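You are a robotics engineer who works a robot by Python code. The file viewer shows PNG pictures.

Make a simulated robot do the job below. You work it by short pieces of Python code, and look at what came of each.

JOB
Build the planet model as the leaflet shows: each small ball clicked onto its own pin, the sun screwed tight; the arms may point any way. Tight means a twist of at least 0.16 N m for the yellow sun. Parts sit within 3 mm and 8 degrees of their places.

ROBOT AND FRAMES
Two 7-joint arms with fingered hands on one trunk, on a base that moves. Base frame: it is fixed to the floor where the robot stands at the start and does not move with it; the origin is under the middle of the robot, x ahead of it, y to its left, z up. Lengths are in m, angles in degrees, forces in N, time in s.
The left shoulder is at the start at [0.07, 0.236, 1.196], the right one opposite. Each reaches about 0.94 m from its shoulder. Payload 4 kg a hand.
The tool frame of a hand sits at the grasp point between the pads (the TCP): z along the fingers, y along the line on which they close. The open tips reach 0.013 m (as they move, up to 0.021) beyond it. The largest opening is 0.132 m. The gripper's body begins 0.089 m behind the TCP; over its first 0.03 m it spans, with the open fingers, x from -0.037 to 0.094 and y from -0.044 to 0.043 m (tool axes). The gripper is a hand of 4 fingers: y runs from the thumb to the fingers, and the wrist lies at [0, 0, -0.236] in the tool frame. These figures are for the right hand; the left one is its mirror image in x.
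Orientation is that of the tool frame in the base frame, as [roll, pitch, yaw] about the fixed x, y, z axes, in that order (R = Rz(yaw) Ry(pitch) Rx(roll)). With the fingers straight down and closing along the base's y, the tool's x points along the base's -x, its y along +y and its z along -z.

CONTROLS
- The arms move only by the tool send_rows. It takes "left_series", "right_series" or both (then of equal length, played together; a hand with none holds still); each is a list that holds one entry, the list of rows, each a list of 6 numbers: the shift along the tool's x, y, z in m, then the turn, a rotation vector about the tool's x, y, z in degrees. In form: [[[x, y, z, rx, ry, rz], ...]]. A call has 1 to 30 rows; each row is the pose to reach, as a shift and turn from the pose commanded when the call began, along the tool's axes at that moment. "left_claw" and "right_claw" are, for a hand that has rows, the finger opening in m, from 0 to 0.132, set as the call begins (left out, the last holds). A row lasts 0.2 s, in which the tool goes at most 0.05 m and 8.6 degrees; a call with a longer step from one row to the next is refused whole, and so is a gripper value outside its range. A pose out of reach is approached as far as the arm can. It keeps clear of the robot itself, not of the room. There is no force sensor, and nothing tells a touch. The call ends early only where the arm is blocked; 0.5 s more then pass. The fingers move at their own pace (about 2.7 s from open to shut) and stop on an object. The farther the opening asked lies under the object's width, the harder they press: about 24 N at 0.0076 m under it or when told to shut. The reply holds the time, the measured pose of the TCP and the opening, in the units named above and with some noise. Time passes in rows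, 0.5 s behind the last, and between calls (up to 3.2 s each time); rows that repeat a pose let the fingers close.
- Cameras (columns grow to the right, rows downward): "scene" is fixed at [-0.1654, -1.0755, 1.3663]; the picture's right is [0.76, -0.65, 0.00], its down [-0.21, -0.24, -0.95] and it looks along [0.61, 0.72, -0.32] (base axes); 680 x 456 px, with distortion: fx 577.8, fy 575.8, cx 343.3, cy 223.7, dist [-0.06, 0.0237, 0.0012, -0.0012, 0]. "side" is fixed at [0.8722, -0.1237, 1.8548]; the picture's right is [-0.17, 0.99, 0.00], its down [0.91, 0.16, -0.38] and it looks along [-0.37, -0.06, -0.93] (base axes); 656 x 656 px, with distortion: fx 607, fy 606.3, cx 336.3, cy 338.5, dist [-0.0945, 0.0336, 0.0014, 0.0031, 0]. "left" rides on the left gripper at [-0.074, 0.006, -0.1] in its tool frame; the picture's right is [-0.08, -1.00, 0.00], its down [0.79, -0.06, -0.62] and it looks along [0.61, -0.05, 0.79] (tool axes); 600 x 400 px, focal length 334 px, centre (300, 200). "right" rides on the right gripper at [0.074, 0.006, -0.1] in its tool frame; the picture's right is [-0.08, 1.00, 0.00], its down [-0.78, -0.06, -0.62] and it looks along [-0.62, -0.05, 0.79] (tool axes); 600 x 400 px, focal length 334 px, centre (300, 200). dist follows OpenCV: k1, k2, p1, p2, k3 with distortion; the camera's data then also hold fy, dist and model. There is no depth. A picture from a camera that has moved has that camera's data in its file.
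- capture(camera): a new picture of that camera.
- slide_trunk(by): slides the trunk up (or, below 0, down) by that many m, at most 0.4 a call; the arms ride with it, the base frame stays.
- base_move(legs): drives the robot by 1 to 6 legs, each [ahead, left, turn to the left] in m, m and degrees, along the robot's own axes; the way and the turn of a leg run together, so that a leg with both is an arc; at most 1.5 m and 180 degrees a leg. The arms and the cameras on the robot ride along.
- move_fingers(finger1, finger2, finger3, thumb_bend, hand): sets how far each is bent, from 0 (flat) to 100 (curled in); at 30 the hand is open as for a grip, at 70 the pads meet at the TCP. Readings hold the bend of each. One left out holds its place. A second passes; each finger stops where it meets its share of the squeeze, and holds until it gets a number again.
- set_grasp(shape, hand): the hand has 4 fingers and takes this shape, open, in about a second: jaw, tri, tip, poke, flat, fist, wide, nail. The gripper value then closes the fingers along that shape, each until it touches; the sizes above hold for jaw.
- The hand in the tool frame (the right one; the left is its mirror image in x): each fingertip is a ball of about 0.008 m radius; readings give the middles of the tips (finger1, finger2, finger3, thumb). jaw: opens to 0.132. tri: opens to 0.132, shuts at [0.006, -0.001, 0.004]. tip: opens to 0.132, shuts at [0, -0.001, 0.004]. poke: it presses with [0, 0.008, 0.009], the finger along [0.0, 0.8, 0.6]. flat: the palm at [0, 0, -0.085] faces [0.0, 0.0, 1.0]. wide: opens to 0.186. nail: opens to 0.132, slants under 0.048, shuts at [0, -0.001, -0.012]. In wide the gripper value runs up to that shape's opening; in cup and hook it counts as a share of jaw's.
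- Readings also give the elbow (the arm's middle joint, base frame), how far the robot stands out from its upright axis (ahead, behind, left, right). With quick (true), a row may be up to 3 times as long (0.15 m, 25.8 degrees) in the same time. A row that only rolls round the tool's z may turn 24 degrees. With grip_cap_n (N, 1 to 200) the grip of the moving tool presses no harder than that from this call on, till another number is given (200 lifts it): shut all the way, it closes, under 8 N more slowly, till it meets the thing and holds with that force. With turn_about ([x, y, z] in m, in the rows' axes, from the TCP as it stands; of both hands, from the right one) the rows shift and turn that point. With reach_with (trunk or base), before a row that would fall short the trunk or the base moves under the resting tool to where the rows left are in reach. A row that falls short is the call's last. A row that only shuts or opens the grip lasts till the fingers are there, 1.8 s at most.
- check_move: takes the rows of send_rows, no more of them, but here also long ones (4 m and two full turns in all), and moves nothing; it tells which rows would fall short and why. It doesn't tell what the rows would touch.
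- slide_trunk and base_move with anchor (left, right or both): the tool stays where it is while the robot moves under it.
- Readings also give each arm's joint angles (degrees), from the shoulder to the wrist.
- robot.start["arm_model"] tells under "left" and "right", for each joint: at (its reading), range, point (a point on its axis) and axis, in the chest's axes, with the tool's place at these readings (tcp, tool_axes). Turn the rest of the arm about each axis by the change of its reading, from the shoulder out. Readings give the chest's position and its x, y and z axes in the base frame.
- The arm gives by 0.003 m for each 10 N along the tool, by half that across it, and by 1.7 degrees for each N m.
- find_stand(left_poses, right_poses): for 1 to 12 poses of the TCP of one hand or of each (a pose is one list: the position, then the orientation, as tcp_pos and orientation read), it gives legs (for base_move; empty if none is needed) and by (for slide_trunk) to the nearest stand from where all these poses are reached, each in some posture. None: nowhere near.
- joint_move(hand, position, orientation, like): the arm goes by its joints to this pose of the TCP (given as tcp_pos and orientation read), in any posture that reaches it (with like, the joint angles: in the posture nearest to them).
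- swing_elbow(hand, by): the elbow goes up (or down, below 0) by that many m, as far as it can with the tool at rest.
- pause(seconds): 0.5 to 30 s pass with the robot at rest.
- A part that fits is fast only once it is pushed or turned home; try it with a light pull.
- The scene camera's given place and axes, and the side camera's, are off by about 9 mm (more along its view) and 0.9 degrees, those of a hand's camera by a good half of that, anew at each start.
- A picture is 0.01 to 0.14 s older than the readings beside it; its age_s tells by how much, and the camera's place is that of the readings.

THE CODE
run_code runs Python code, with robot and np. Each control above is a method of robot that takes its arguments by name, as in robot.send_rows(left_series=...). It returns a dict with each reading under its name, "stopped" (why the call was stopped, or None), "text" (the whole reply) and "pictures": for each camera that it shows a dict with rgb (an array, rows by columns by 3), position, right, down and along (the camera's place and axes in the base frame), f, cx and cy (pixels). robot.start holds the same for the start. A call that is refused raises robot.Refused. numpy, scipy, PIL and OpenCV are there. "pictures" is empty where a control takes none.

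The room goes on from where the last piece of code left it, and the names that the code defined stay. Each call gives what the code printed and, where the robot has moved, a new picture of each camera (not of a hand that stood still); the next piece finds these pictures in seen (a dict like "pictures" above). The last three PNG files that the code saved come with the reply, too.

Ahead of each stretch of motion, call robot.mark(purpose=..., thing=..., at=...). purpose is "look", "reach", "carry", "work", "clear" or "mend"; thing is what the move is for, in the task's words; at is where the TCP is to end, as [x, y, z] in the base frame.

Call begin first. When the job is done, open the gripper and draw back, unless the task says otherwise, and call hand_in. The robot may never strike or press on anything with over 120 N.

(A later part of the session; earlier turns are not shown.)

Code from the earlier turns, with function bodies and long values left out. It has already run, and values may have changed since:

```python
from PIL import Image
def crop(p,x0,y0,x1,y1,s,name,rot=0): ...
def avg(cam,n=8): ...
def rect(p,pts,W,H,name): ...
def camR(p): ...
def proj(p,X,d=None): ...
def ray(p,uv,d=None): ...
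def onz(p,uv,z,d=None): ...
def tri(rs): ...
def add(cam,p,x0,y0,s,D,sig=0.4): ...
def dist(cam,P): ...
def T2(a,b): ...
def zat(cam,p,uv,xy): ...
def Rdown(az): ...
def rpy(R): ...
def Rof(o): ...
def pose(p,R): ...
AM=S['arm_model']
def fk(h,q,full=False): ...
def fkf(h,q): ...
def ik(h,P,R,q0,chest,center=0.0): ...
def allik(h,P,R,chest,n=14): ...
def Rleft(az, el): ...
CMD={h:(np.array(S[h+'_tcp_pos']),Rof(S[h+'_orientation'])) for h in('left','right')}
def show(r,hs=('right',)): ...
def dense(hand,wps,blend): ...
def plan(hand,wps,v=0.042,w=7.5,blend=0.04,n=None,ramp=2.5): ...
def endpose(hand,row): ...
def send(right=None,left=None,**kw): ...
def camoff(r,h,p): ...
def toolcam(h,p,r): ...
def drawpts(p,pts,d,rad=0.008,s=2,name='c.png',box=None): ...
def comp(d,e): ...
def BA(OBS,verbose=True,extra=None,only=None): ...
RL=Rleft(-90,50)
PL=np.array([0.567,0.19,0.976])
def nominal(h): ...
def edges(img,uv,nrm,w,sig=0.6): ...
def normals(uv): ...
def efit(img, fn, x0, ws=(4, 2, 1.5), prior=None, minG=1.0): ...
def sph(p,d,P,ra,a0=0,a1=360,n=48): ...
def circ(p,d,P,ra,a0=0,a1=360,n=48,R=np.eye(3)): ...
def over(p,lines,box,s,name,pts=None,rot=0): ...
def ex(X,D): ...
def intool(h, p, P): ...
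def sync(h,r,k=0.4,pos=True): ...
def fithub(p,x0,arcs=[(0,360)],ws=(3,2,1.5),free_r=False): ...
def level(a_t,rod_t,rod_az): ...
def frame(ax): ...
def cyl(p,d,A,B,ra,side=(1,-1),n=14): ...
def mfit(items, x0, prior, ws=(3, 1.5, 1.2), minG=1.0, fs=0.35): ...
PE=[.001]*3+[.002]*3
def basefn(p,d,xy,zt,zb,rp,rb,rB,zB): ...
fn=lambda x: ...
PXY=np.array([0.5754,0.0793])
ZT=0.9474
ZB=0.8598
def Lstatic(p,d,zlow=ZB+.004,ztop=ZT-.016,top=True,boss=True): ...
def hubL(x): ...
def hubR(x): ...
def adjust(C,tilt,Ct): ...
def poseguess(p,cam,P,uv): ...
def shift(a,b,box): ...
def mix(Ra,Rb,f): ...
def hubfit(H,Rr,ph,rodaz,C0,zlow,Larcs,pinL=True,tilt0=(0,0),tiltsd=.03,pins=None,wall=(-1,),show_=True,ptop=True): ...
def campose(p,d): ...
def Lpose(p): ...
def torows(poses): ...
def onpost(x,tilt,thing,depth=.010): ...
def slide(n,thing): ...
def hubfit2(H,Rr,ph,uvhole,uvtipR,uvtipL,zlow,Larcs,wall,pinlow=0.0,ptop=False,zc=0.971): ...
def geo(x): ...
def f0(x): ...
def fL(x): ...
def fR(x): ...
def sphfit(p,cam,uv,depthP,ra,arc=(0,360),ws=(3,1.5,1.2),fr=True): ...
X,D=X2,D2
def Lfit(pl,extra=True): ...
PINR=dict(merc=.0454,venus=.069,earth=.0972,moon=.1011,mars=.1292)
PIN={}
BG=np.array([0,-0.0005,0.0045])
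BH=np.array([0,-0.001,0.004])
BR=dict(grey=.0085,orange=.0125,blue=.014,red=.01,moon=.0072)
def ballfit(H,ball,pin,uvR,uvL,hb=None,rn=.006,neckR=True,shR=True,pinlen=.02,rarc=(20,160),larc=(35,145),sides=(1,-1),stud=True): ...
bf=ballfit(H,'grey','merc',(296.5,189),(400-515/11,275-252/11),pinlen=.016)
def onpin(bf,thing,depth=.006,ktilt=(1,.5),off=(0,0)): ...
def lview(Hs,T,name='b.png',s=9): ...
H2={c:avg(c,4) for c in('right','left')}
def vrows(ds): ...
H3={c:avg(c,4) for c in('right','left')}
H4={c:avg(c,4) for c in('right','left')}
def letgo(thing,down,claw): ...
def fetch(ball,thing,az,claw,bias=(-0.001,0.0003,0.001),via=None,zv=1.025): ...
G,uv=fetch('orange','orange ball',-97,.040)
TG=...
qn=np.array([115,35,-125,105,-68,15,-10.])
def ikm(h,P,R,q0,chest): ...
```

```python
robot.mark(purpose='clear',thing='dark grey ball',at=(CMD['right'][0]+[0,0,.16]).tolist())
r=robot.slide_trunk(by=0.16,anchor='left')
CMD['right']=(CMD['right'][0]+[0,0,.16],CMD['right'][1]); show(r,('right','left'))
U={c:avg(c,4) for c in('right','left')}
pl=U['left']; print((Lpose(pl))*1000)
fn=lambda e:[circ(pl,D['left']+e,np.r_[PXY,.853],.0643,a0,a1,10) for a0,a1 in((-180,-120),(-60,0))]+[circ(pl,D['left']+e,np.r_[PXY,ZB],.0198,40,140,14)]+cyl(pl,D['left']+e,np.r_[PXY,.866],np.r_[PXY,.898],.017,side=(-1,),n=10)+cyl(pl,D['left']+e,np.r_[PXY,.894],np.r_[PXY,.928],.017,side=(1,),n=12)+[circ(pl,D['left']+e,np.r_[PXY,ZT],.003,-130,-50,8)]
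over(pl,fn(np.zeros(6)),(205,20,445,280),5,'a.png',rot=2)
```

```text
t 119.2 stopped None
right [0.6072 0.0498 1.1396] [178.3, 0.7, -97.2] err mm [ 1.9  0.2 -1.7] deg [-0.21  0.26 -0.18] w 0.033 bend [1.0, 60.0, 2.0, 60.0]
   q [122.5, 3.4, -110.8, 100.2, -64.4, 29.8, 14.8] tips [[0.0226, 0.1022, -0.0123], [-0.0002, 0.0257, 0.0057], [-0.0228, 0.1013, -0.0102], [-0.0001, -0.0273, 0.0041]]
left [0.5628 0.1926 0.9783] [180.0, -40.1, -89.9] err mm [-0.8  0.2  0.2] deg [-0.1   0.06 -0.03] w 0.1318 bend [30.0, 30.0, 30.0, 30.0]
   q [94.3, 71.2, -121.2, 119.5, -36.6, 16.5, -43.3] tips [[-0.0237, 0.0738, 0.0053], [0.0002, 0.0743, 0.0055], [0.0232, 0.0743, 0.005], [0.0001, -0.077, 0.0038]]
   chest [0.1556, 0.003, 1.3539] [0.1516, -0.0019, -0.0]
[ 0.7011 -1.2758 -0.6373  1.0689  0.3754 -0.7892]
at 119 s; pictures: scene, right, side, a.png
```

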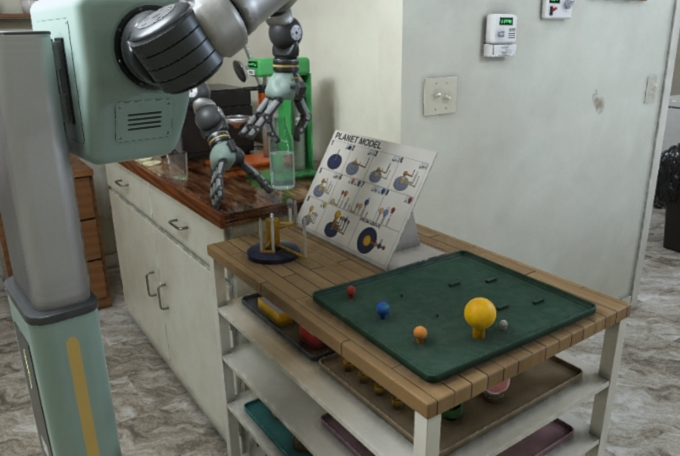

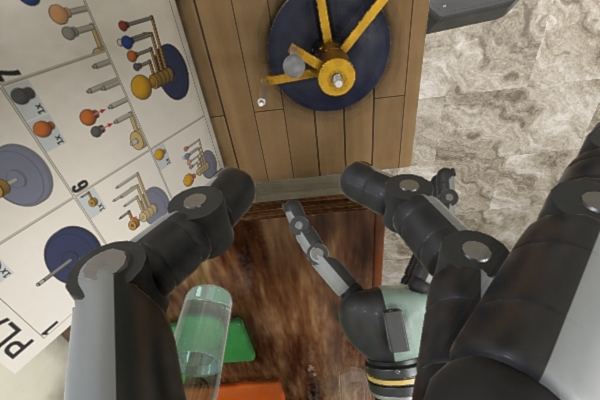

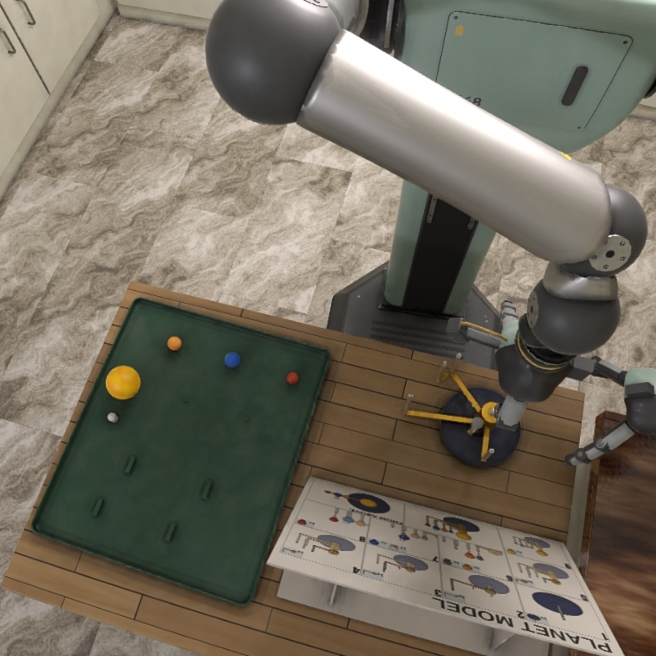

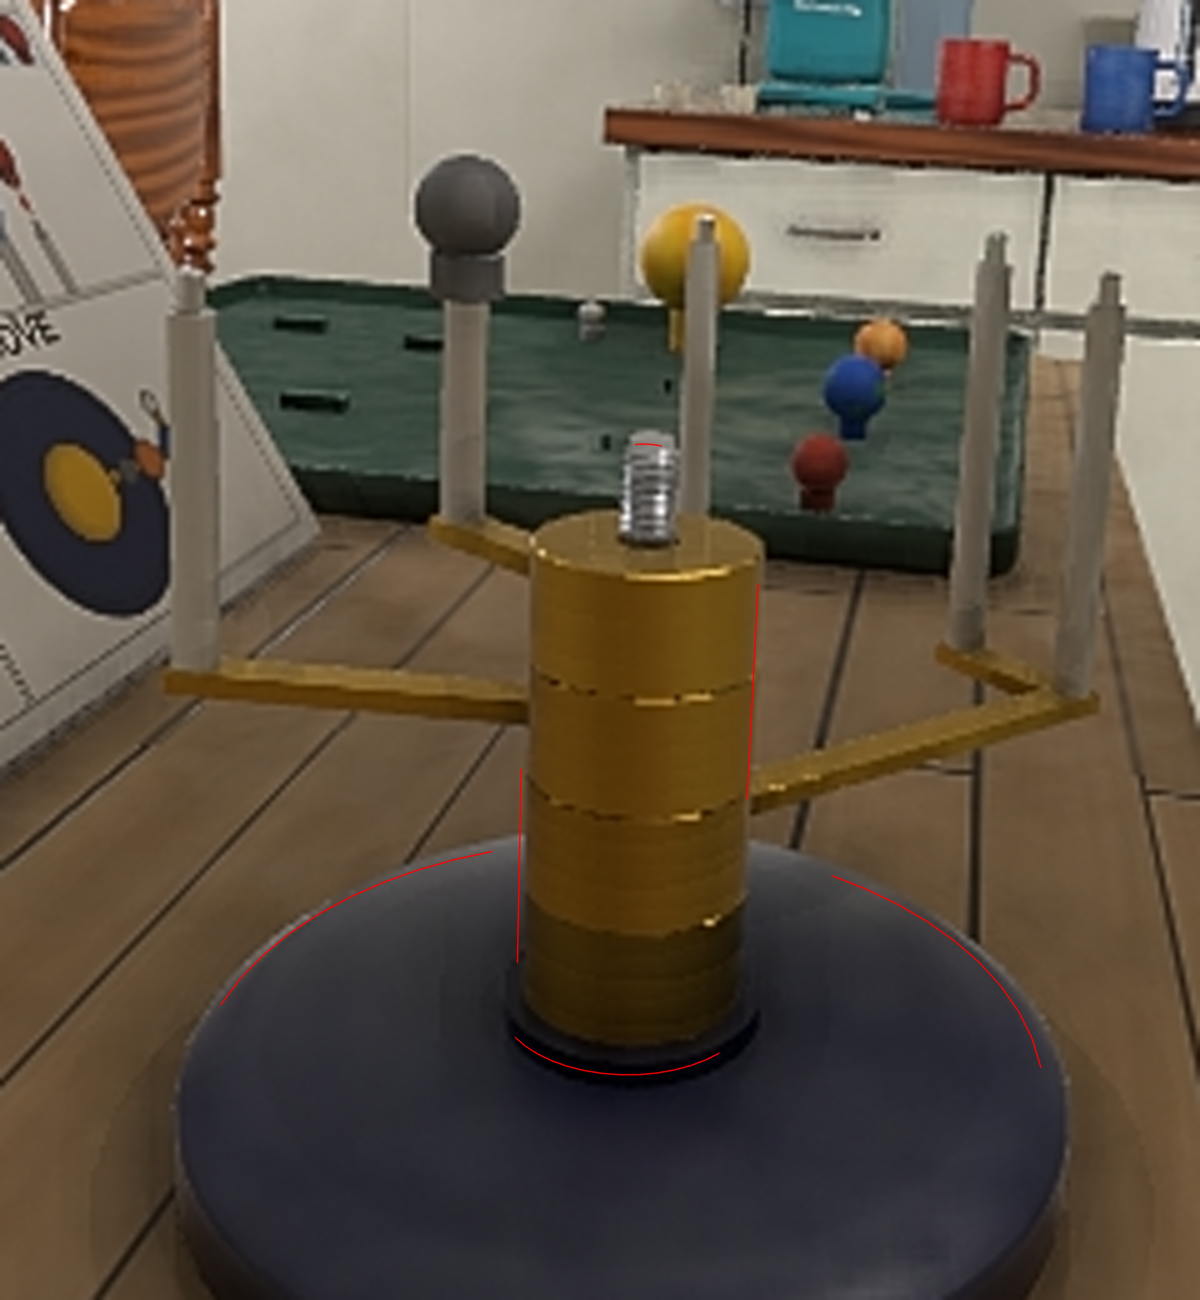

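```python
e,L,E=Lfit(pl); print((e-Lpose(pl))*1000); LREF=campose(pl,D['left']+e)
def fetch(ball,thing,az,claw,bias=(-0.001,0.0003,0.001),zv=1.025,up=True):
    p,R=CMD['right']; Rg=Rdown(az); Pg=X[ball]-Rg@BG+bias
    U_=np.r_[p[:2],max(zv,p[2])]; mid=np.r_[(p+(Pg-p)*.4)[:2],zv]
    wps=([(U_,R)] if up else [])+[(mid,mix(R,Rg,.5)),(Pg+[0,0.004,.08],Rg),(Pg+[0,0,.035],Rg),(Pg,Rg)]
    rows=plan('right',wps,v=0.043,w=8,blend=[.02,.08,.05,.02][-(len(wps)-1):],ramp=3)
    t=robot.check_move(right_series=[rows])['text']; print(len(rows),t.split('\n')[0]); assert t.startswith('every')
    robot.mark(purpose='reach',thing=thing,at=Pg.tolist())
    r=send(rows,right_claw=claw)
    G={c:avg(c,3) for c in('right','left')}
    uv,ra,L,e=sphfit(G['right'],'right',(298,187),X[ball],BR[ball],(-30,210),ws=(7,3,1.5,1.2)); print('ball px',uv,'r',ra)
    over(G['right'],L+[np.array([[235.7,191.5],[356,183.5]])],(180,100,420,260),5,'a.png',e)
    u=proj(G['left'],X[ball],D['left']+Lpose(G['left']))[0].astype(int); crop(G['left'],u[0]-35,u[1]-20,u[0]+35,u[1]+40,14,'b.png',2)
    return G,uv
G,uv=fetch('orange','orange ball',-97,.040,up=False,zv=1.06)
```

```text
[-0.0708 -0.0912  0.5964 -0.1106 -0.1035  0.094 ]
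18 every row is in reach
t 125.4 stopped None
right [ 0.5211 -0.4679  0.8673] [-179.9, 0.0, -97.0] err mm [ 1.9 -2.3 -1.1] deg [-0.01 -0.1  -0.  ] w 0.0389 bend [1.0, 58.0, 2.0, 58.0]
   q [89.0, 80.0, -122.9, 107.5, -57.2, -10.0, -58.4] tips [[0.0226, 0.1022, -0.0123], [-0.0002, 0.0286, 0.0062], [-0.0228, 0.1013, -0.0102], [0.0007, -0.0305, 0.0039]]
   chest [0.1545, -0.0003, 1.3556] [0.1516, -0.0019, -0.0]
ball px [298.6856 185.1714] r 0.01191619900393422
at 125 s; pictures: scene, right, side, a.png, b.png
```

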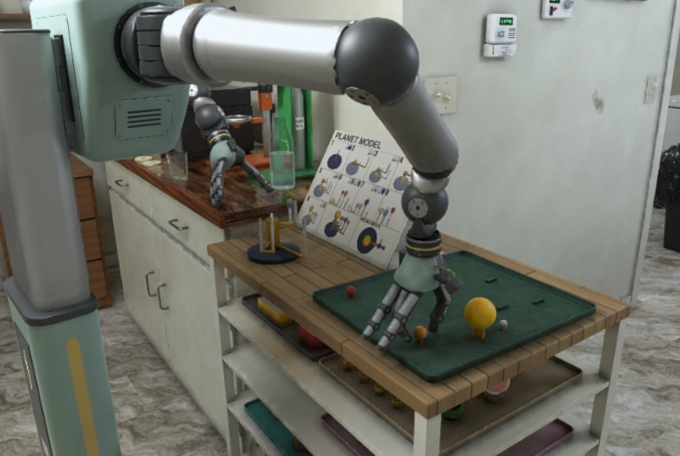

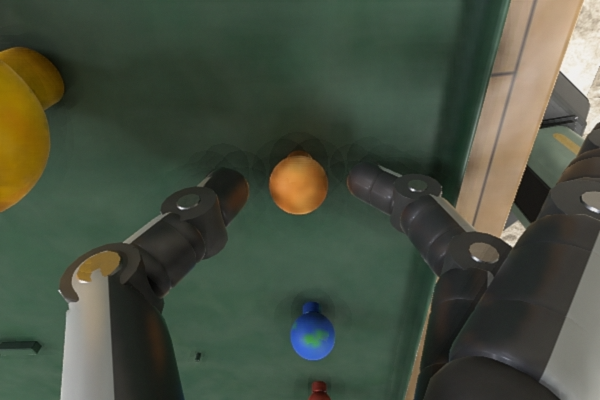

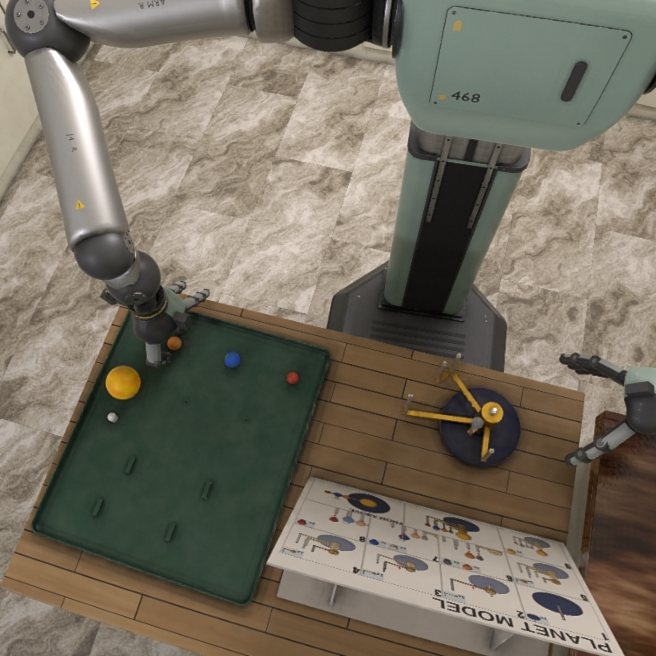

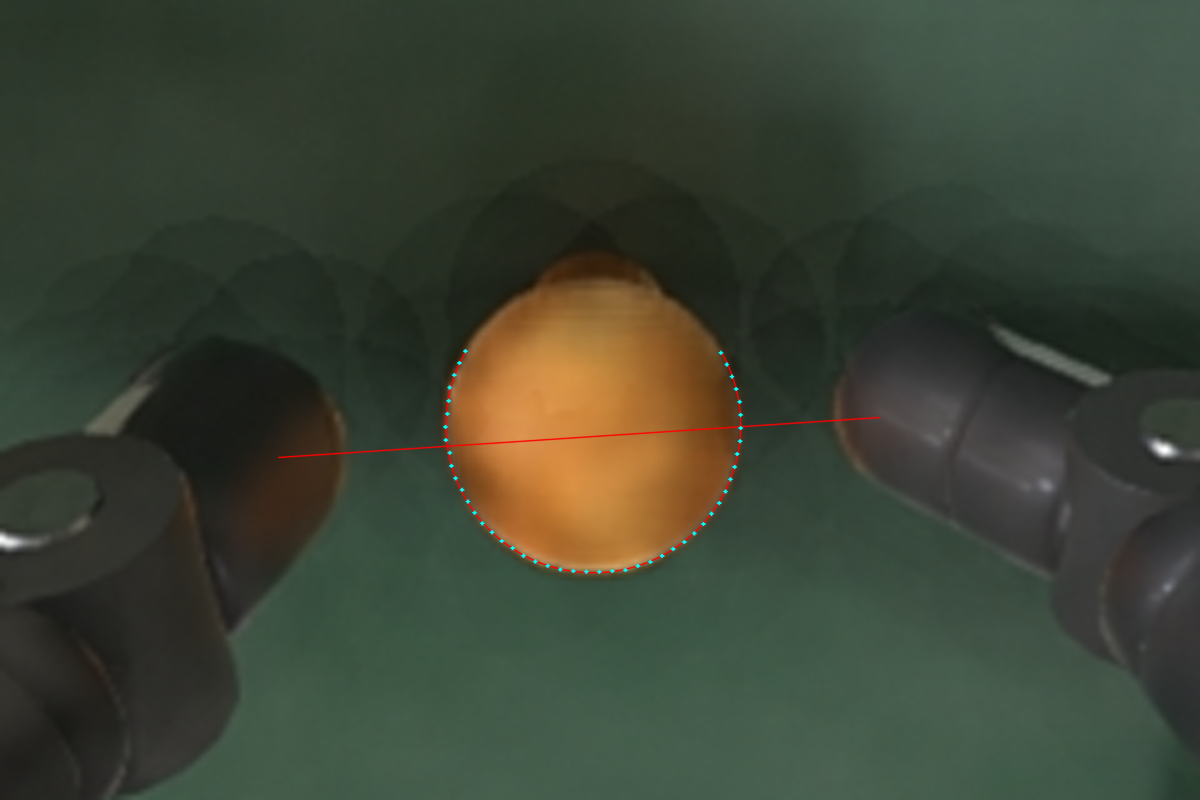

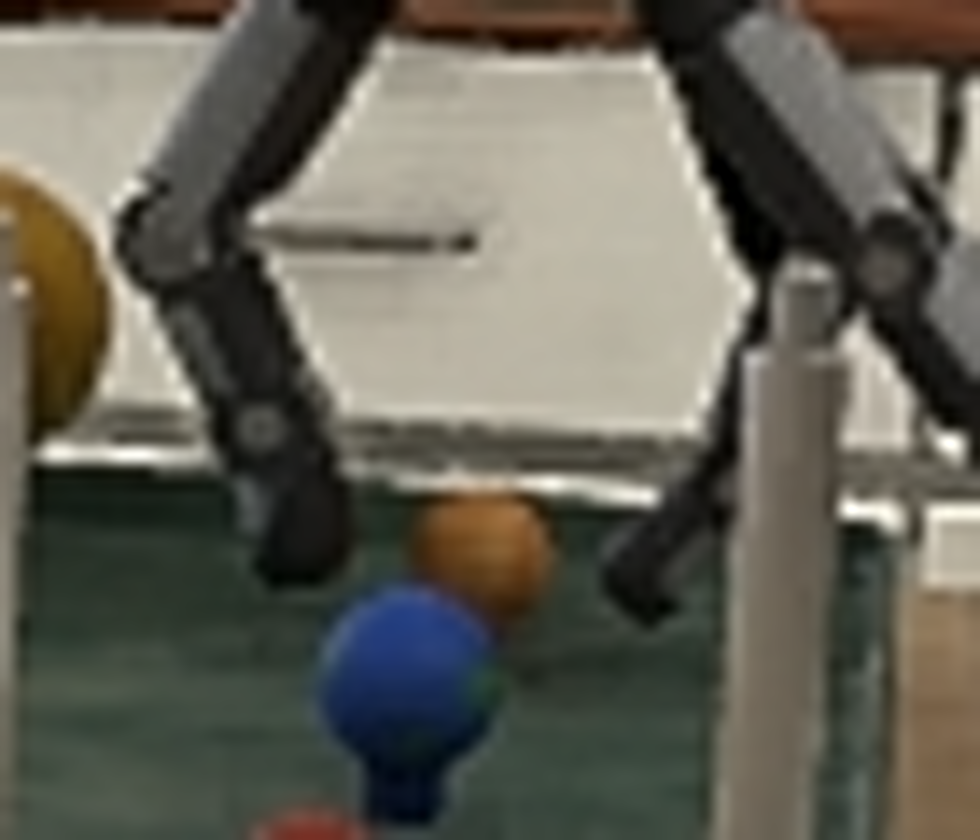

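```python
import inspect
print(CMD)
print(BG,BH,BR,PIN,PINR)
H={c:avg(c,2) for c in ('right','left','scene','side')}
from PIL import Image
Image.fromarray(np.asarray(H['right']['rgb']).astype(np.uint8)).save('a.png')
Image.fromarray(np.asarray(H['scene']['rgb']).astype(np.uint8)).save('b.png')
Image.fromarray(np.asarray(H['side']['rgb']).astype(np.uint8)).save('c.png')
```

```text
{'left': (array([0.5636, 0.1924, 0.9781]), array([[ 0.0011, -1.    ,  0.0023],
       [-0.766 , -0.0023, -0.6428],
       [ 0.6428, -0.0011, -0.766 ]])), 'right': (array([ 0.5192, -0.4656,  0.8684]), array([[-0.1219, -0.9925,  0.    ],
       [-0.9925,  0.1219,  0.    ],
       [ 0.    ,  0.    , -1.    ]]))}
[ 0.     -0.0005  0.0045] [ 0.    -0.001  0.004] {'grey': 0.0085, 'orange': 0.0125, 'blue': 0.014, 'red': 0.01, 'moon': 0.0072} {'merc': array([0.6097, 0.0495, 0.9668]), 'venus': array([0.6442, 0.0741, 0.968 ]), 'earth': array([0.5021, 0.0154, 0.9659]), 'moon': array([ 0.5205, -0.0056,  0.9694]), 'mars': array([ 0.5784, -0.0499,  0.9646])} {'merc': 0.0454, 'venus': 0.069, 'earth': 0.0972, 'moon': 0.1011, 'mars': 0.1292}
at 125 s; pictures: a.png, b.png, c.png
```

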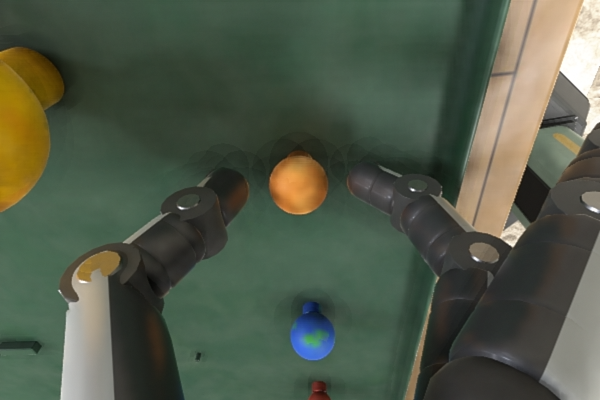

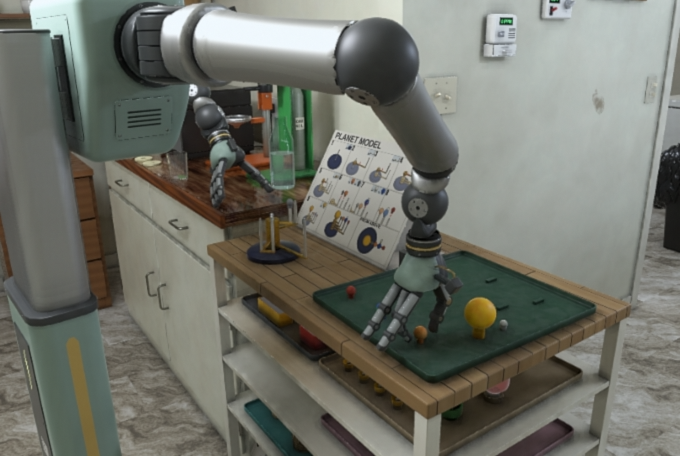

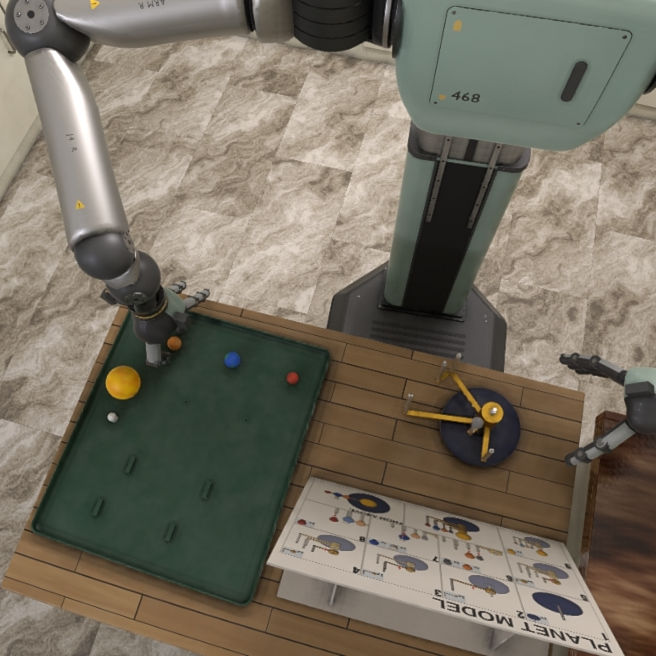

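```python
BR['orange']=.012
p,R=CMD['right']
robot.mark(purpose='reach',thing='orange ball',at=(p+R[:,0]*.001).tolist())
r=send([[.001,0,0,0,0,0]],right_claw=.031)
r=send([[0.]*6]*5,right_claw=0.0,grip_cap_n=10)
print(r['text'])
G={c:avg(c,3) for c in('right','left')}
uv,ra,L,e=sphfit(G['right'],'right',(298,187),X['orange'],BR['orange'],(30,150),ws=(5,3,1.5,1.2)); print('ball px',uv,'r',ra)
over(G['right'],L+[np.array([[235.7,191.5],[356,183.5]])],(180,100,420,260),5,'a.png',e)
u=proj(G['left'],X['orange'],D['left']+Lpose(G['left']))[0].astype(int); crop(G['left'],u[0]-35,u[1]-20,u[0]+35,u[1]+40,14,'b.png',2)
```

```text
t 127.1 stopped None
right [ 0.5194 -0.4677  0.8675] [-179.9, 0.0, -97.0] err mm [ 0.4 -1.1 -0.9] deg [-0.01 -0.1  -0.  ] w 0.032 bend [5.0, 61.0, 3.0, 60.0]
   q [88.5, 80.2, -122.3, 107.7, -57.4, -10.1, -58.4] tips [[0.0224, 0.0975, -0.0084], [-0.0002, 0.0235, 0.005], [-0.0232, 0.0988, -0.0098], [-0.0002, -0.025, 0.0027]]
   chest [0.1546, -0.0003, 1.3553] [0.1516, -0.0019, -0.0]
t 129.4 stopped None
right [ 0.5196 -0.4678  0.8673] [-179.9, 0.0, -97.0] err mm [ 0.6 -1.2 -1.1] deg [-0.01 -0.1  -0.  ] w 0.0197 bend [21.0, 65.0, 19.0, 64.0]
   q [88.5, 80.2, -122.3, 107.7, -57.3, -10.1, -58.4] tips [[0.0235, 0.0841, 0.0022], [0.0, 0.0163, 0.0046], [-0.0225, 0.0859, 0.0001], [0.0004, -0.0183, 0.0034]]
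   chest [0.1547, -0.0003, 1.3553] [0.1516, -0.0019, -0.0]
t: 129.4
left_tcp_pos: [0.5638, 0.1917, 0.9753]
left_orientation: [179.9, -40.1, -89.8]
left_gripper_width: 0.1318
left_shape: jaw
left_bend: [30.0, 30.0, 30.0, 30.0]
left_fingertips: [[-0.0237, 0.0738, 0.0053], [0.0002, 0.0743, 0.0055], [0.0232, 0.0743, 0.005], [0.0001, -0.077, 0.0038]]
left_joint angles: [91.4, 71.7, -118.2, 119.1, -37.6, 16.4, -44.1]
left_elbow: [0.3589, 0.5529, 1.3434]
right_tcp_pos: [0.5196, -0.4678, 0.8673]
right_orientation: [-179.9, 0.0, -97.0]
right_gripper_width: 0.0197
right_shape: tip
right_bend: [21.0, 65.0, 19.0, 64.0]
right_fingertips: [[0.0235, 0.0841, 0.0022], [0.0, 0.0163, 0.0046], [-0.0225, 0.0859, 0.0001], [0.0004, -0.0183, 0.0034]]
right_joint angles: [88.5, 80.2, -122.3, 107.7, -57.3, -10.1, -58.4]
right_elbow: [0.3073, -0.5764, 1.337]
right joints allow a turn about the tool's z of: [230.0, -110.0]
trunk travel left (down, up): [-0.835, 0.105]
robot x, y, heading: [0.1516, -0.0019, -0.0]
stands out: [0.499, 0.288, 0.633, 0.645]
chest position: [0.1547, -0.0003, 1.3553]
chest axes: [[1.0, -0.0015, -0.0026], [0.0015, 1.0, 0.0004], [0.0026, -0.0004, 1.0]]
ball px [297.5997 189.692 ] r 0.011993106220592801
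at 129 s; pictures: scene, right, side, a.png, b.png
```

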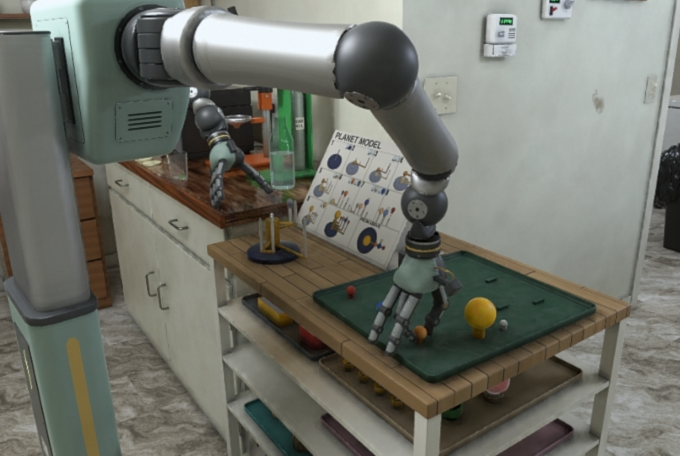

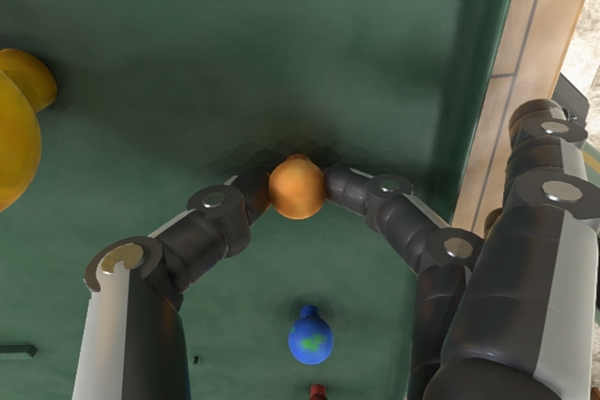

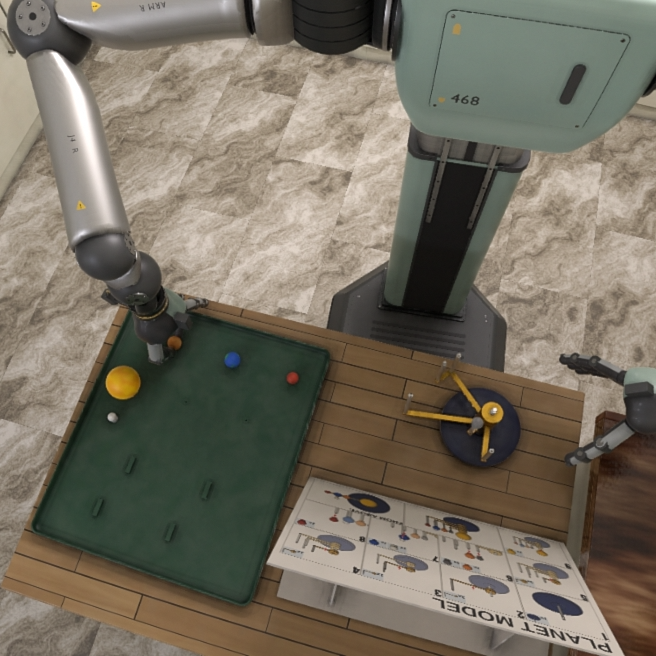

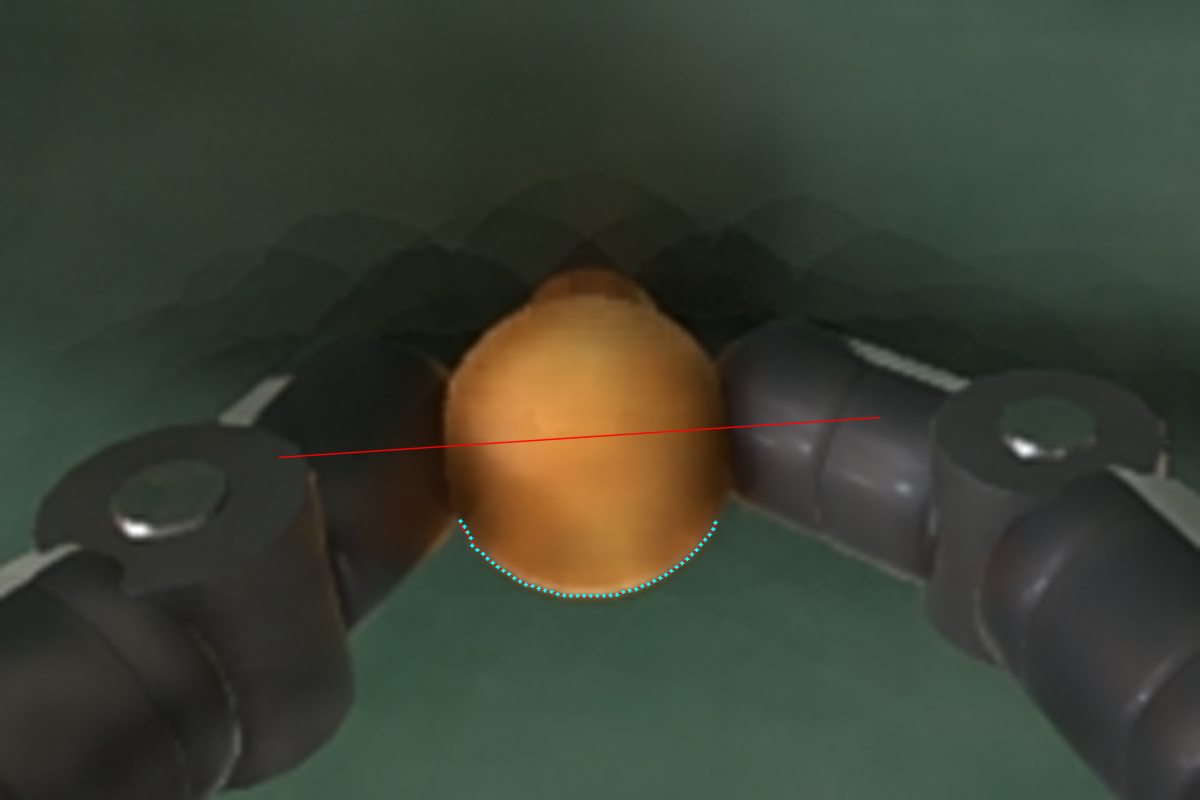

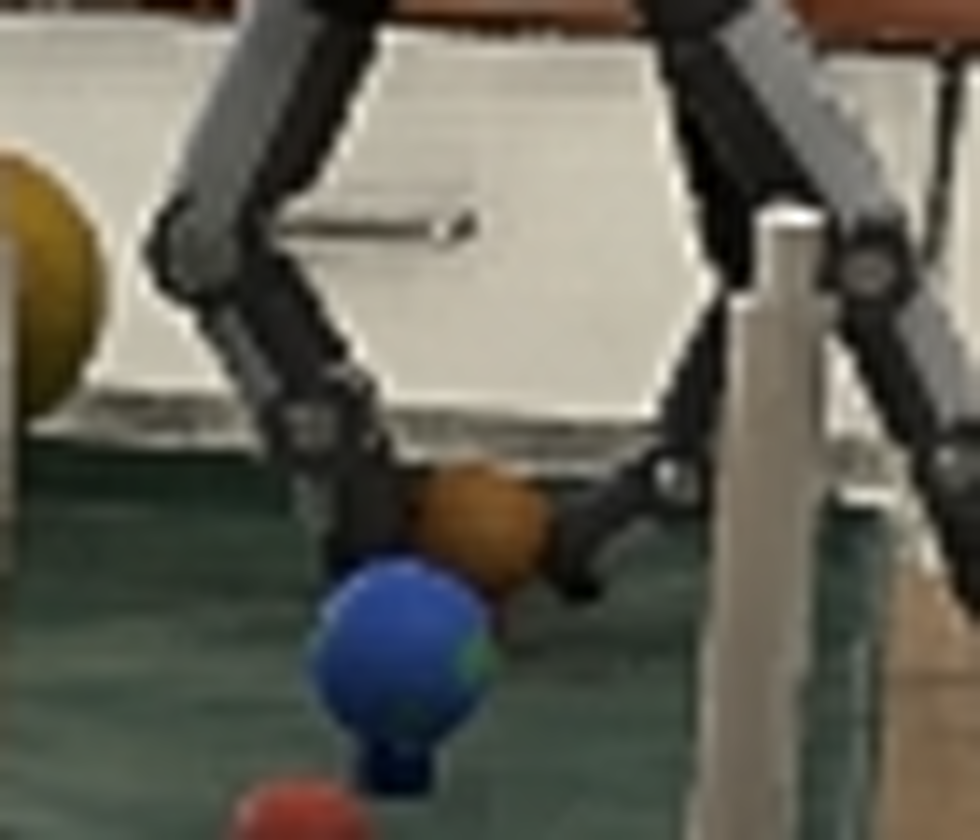

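```python
def bring(ball,pin,thing,az,hb,BIAS,zv=1.025,last=(0,-.002,.03)):
    p0,R0=CMD['right']; Rp=Rdown(az)
    Ph=PIN[pin]+[0,0,0.007+hb]-Rp@BH+BIAS
    m1=np.r_[(p0+(Ph-p0)*.25)[:2],1.0]; m2=np.r_[(p0+(Ph-p0)*.65)[:2],zv+.005]
    wps=[(p0+[0,0,.04],R0),(m1,mix(R0,Rp,.3)),(m2,mix(R0,Rp,.8)),(Ph+last,Rp),(Ph,Rp)]
    rows=plan('right',wps,v=.04,blend=[.025,.08,.06,.025],ramp=3.5)
    t=robot.check_move(right_series=[rows])['text']; print(len(rows),t.split('\n')[0]); assert t.startswith('every')
    print(np.round([p0+R0@np.array(q[:3]) for q in rows],3))
    return rows,Ph
rows,Ph=bring('orange','venus','orange ball',-97,.0175,np.array([-.0036,.0001,.0005]),last=(0,-.002,.036))
robot.mark(purpose='carry',thing='orange ball',at=Ph.tolist())
r=send(rows)
H={c:avg(c,4) for c in('right','left')}
u=proj(H['left'],PIN['venus'],D['left']+Lpose(H['left']))[0].astype(int); print(u)
crop(H['left'],u[0]-40,u[1]-30,u[0]+40,u[1]+60,10,'b.png',2)
crop(H['right'],230,90,370,250,6,'a.png')
```

```text
20 every row is in reach
[[ 0.519 -0.467  0.874]
 [ 0.519 -0.467  0.891]
 [ 0.522 -0.455  0.915]
 [ 0.529 -0.424  0.937]
 [ 0.536 -0.392  0.959]
 [ 0.543 -0.359  0.978]
 [ 0.551 -0.325  0.993]
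 [ 0.559 -0.288  1.004]
 [ 0.567 -0.251  1.011]
 [ 0.576 -0.213  1.016]
 [ 0.584 -0.176  1.022]
 [ 0.592 -0.138  1.026]
 [ 0.601 -0.1    1.029]
 [ 0.609 -0.062  1.031]
 [ 0.618 -0.024  1.031]
 [ 0.626  0.013  1.032]
 [ 0.635  0.051  1.033]
 [ 0.64   0.073  1.019]
 [ 0.64   0.074  1.002]
 [ 0.64   0.074  0.997]]
t 134.4 stopped None
right [0.6406 0.071  0.9975] [-179.9, -0.1, -97.0] err mm [ 1.  -3.3  0.5] deg [-0.11 -0.09  0.  ] w 0.0196 bend [27.0, 65.0, 24.0, 64.0]
   q [99.9, -2.8, -111.3, 85.5, -69.0, 11.2, 5.6] tips [[0.0234, 0.0769, 0.0037], [-0.0001, 0.0164, 0.0039], [-0.0237, 0.0805, 0.0034], [-0.0001, -0.0183, 0.0026]]
   chest [0.1559, 0.0044, 1.3555] [0.1516, -0.0019, -0.0]
[406 226]
at 134 s; pictures: scene, right, side, b.png, a.png
```

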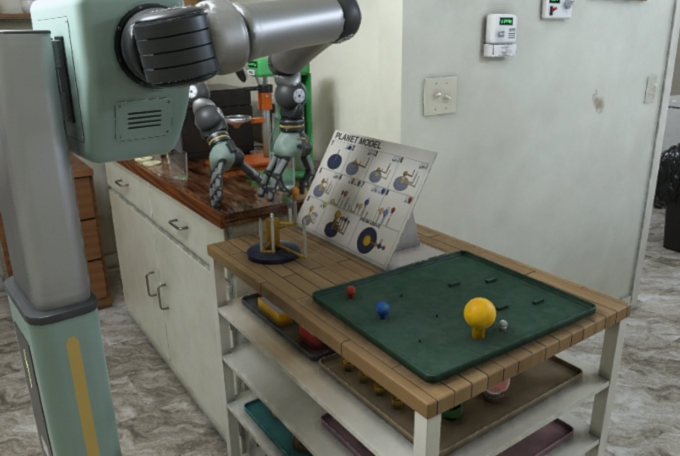

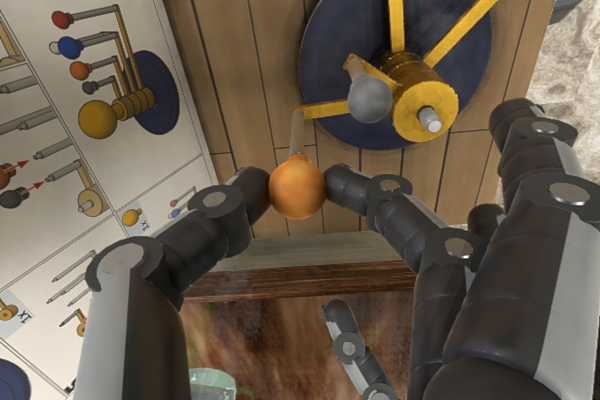

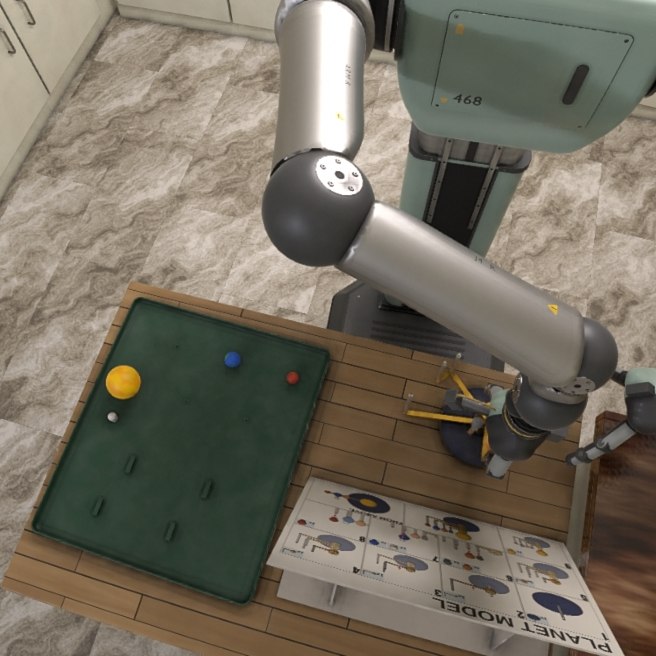

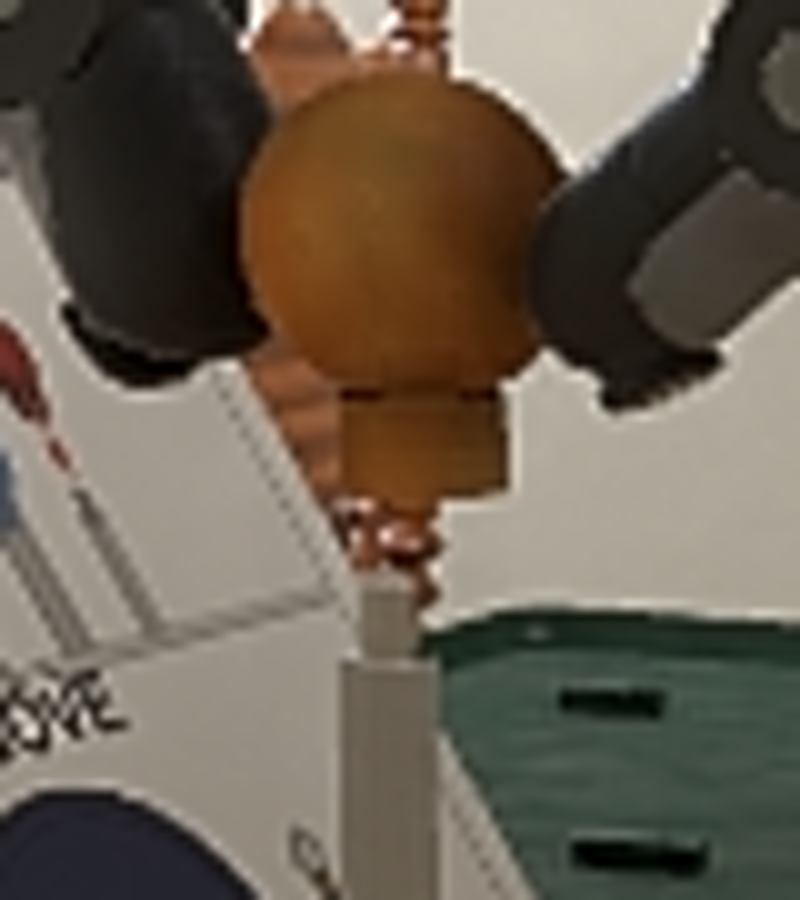

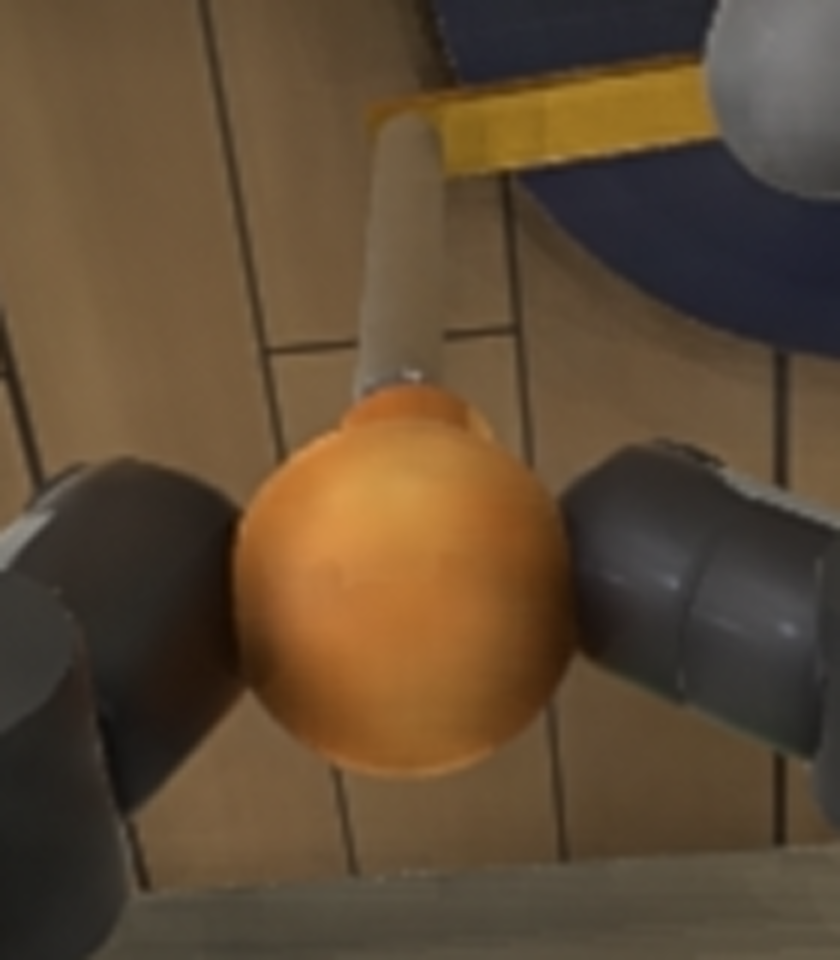

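```python
bf=ballfit(H,'orange','venus',(297.6,189.7),(405,262.3),hb=.0178,pinlen=.02,shR=False,larc=(60,150))
```

```text
ball [0.6429 0.0723 0.9933] pin [0.6444 0.0751 0.9693] socket off mm [-2.1  -2.91  5.78] tilt [1.6 0.4] sd [0.5 1.1] dims [0.0118 0.0182 0.0059] eR [-1.3  0.2 -0.6]
at 134 s; pictures: a.png
```

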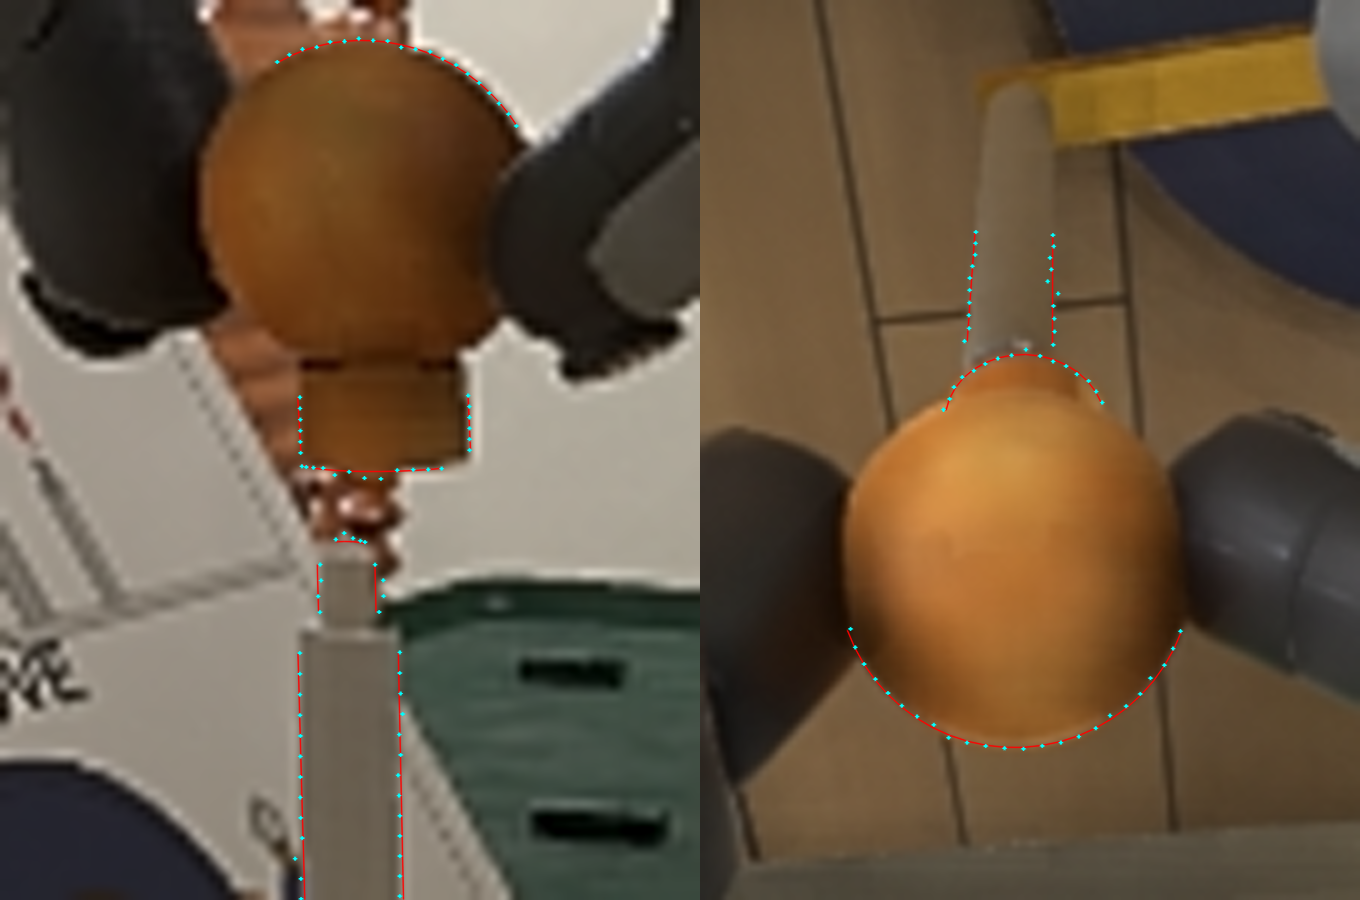

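```python
def ballfit2(H,ball,pin,uvR,uvL,hb=None,rn=.0059,neckR=True,shR=(-70,70),pinlen=.02,rarc=(20,160),larc=(35,145),sides=(1,-1),stud=True,shL=True,nbL=(30,150),top=False,nk=(-75,75)):
    pL,pR=H['left'],H['right']; caz=np.degrees(np.arctan2(CMD['right'][1][1,0],CMD['right'][1][0,0])); rb=BR[ball]; hb=hb or rb+.0062
    eL=Lpose(pL); dL=D['left']+eL
    C0=tri([ray(pR,uvR,D['right']),ray(pL,uvL,dL)])
    def geo(x):
        F=frame([x[9],x[10],1]); return x[6:9],F,F[:,2],x[11:14],np.array([0,0,1.])
    def fL(x):
        C,F,a,T,z=geo(x); rb,hb,rn=x[14:17]
        L=[sph(pL,dL,C,rb,*larc,n=20)]+cyl(pL,dL,C-a*(hb-.0008),C-a*(hb-.0048),rn,n=6,side=sides)+[circ(pL,dL,C-a*hb,rn,*nbL,12,F)]+cyl(pL,dL,T-z*.008,T-z*(.008+pinlen),.0035,n=14)
        if stud: L+=cyl(pL,dL,T-z*.0015,T-z*.005,.002,n=4)
        if top: L+=[circ(pL,dL,T,.0014,-140,-40,5)]
        if shL: L+=[circ(pL,dL,T-z*.006,.0035,-42,-28,3),circ(pL,dL,T-z*.006,.0035,-152,-138,3)]
        return L
    def fR(x):
        d=D['right']+x[:6]; C,F,a,T,z=geo(x); rb,hb,rn=x[14:17]
        L=[sph(pR,d,C,rb,*rarc,n=24)]+cyl(pR,d,T-z*.012,T-z*(.012+pinlen),.0035,n=10)
        if neckR: L+=[circ(pR,d,C-a*hb,rn,caz+nk[0],caz+nk[1],16,F)]
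        if shR: L+=[circ(pR,d,T-z*.006,.0035,caz+shR[0],caz+shR[1],10)]
        return L
    x0=np.r_[np.zeros(6),C0,0,0,PIN[pin],rb,hb,rn]
    pri=np.array(PE+[.002]*3+[.08]*2+[.001,.001,.0007]+[.0002,.0007,.0003])
    x,sd,E=mfit([(pL,fL),(pR,fR)],x0,pri,ws=(3,1.5,1.2,1.))
    C,F,a,T,z=geo(x); Bm=C-a*x[15]
    print('ball',C,'pin',T,'socket off mm',np.round((Bm-T)*1000,2),'tilt',np.round(np.degrees(x[9:11]),1),'sd',np.round(np.degrees(sd[9:11]),1),'dims',x[14:17],'eR',np.round(x[:3]*1000,1))
    uL=proj(pL,T,dL)[0].astype(int); 
    a_=over(pL,fL(x),(uL[0]-35,uL[1]-35,uL[0]+35,uL[1]+55),10,None,E[0],2); b_=over(pR,fR(x),(245,95,355,245),6,None,E[1])
    Image.fromarray(np.hstack([a_,b_])).save('a.png')
    c1=over(pR,[],(280,130,320,175),16,None); c2=over(pR,fR(x),(280,130,320,175),16,None,E[1]); Image.fromarray(np.hstack([c1,c2])).save('b.png')
    return dict(C=C,a=a,B=Bm,T=T,x=x)
bf=ballfit2(H,'orange','venus',(297.6,189.7),(405,262.3),hb=.0182,pinlen=.02,shR=(-20,50),larc=(60,150),nbL=(100,150))
```

```text
ball [0.6428 0.072  0.9933] pin [0.6444 0.0754 0.9688] socket off mm [-2.1  -3.4   6.26] tilt [1.5 0.1] sd [0.5 1.1] dims [0.0118 0.0183 0.0059] eR [-1.4 -0.  -0.7]
at 134 s; pictures: a.png, b.png
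```

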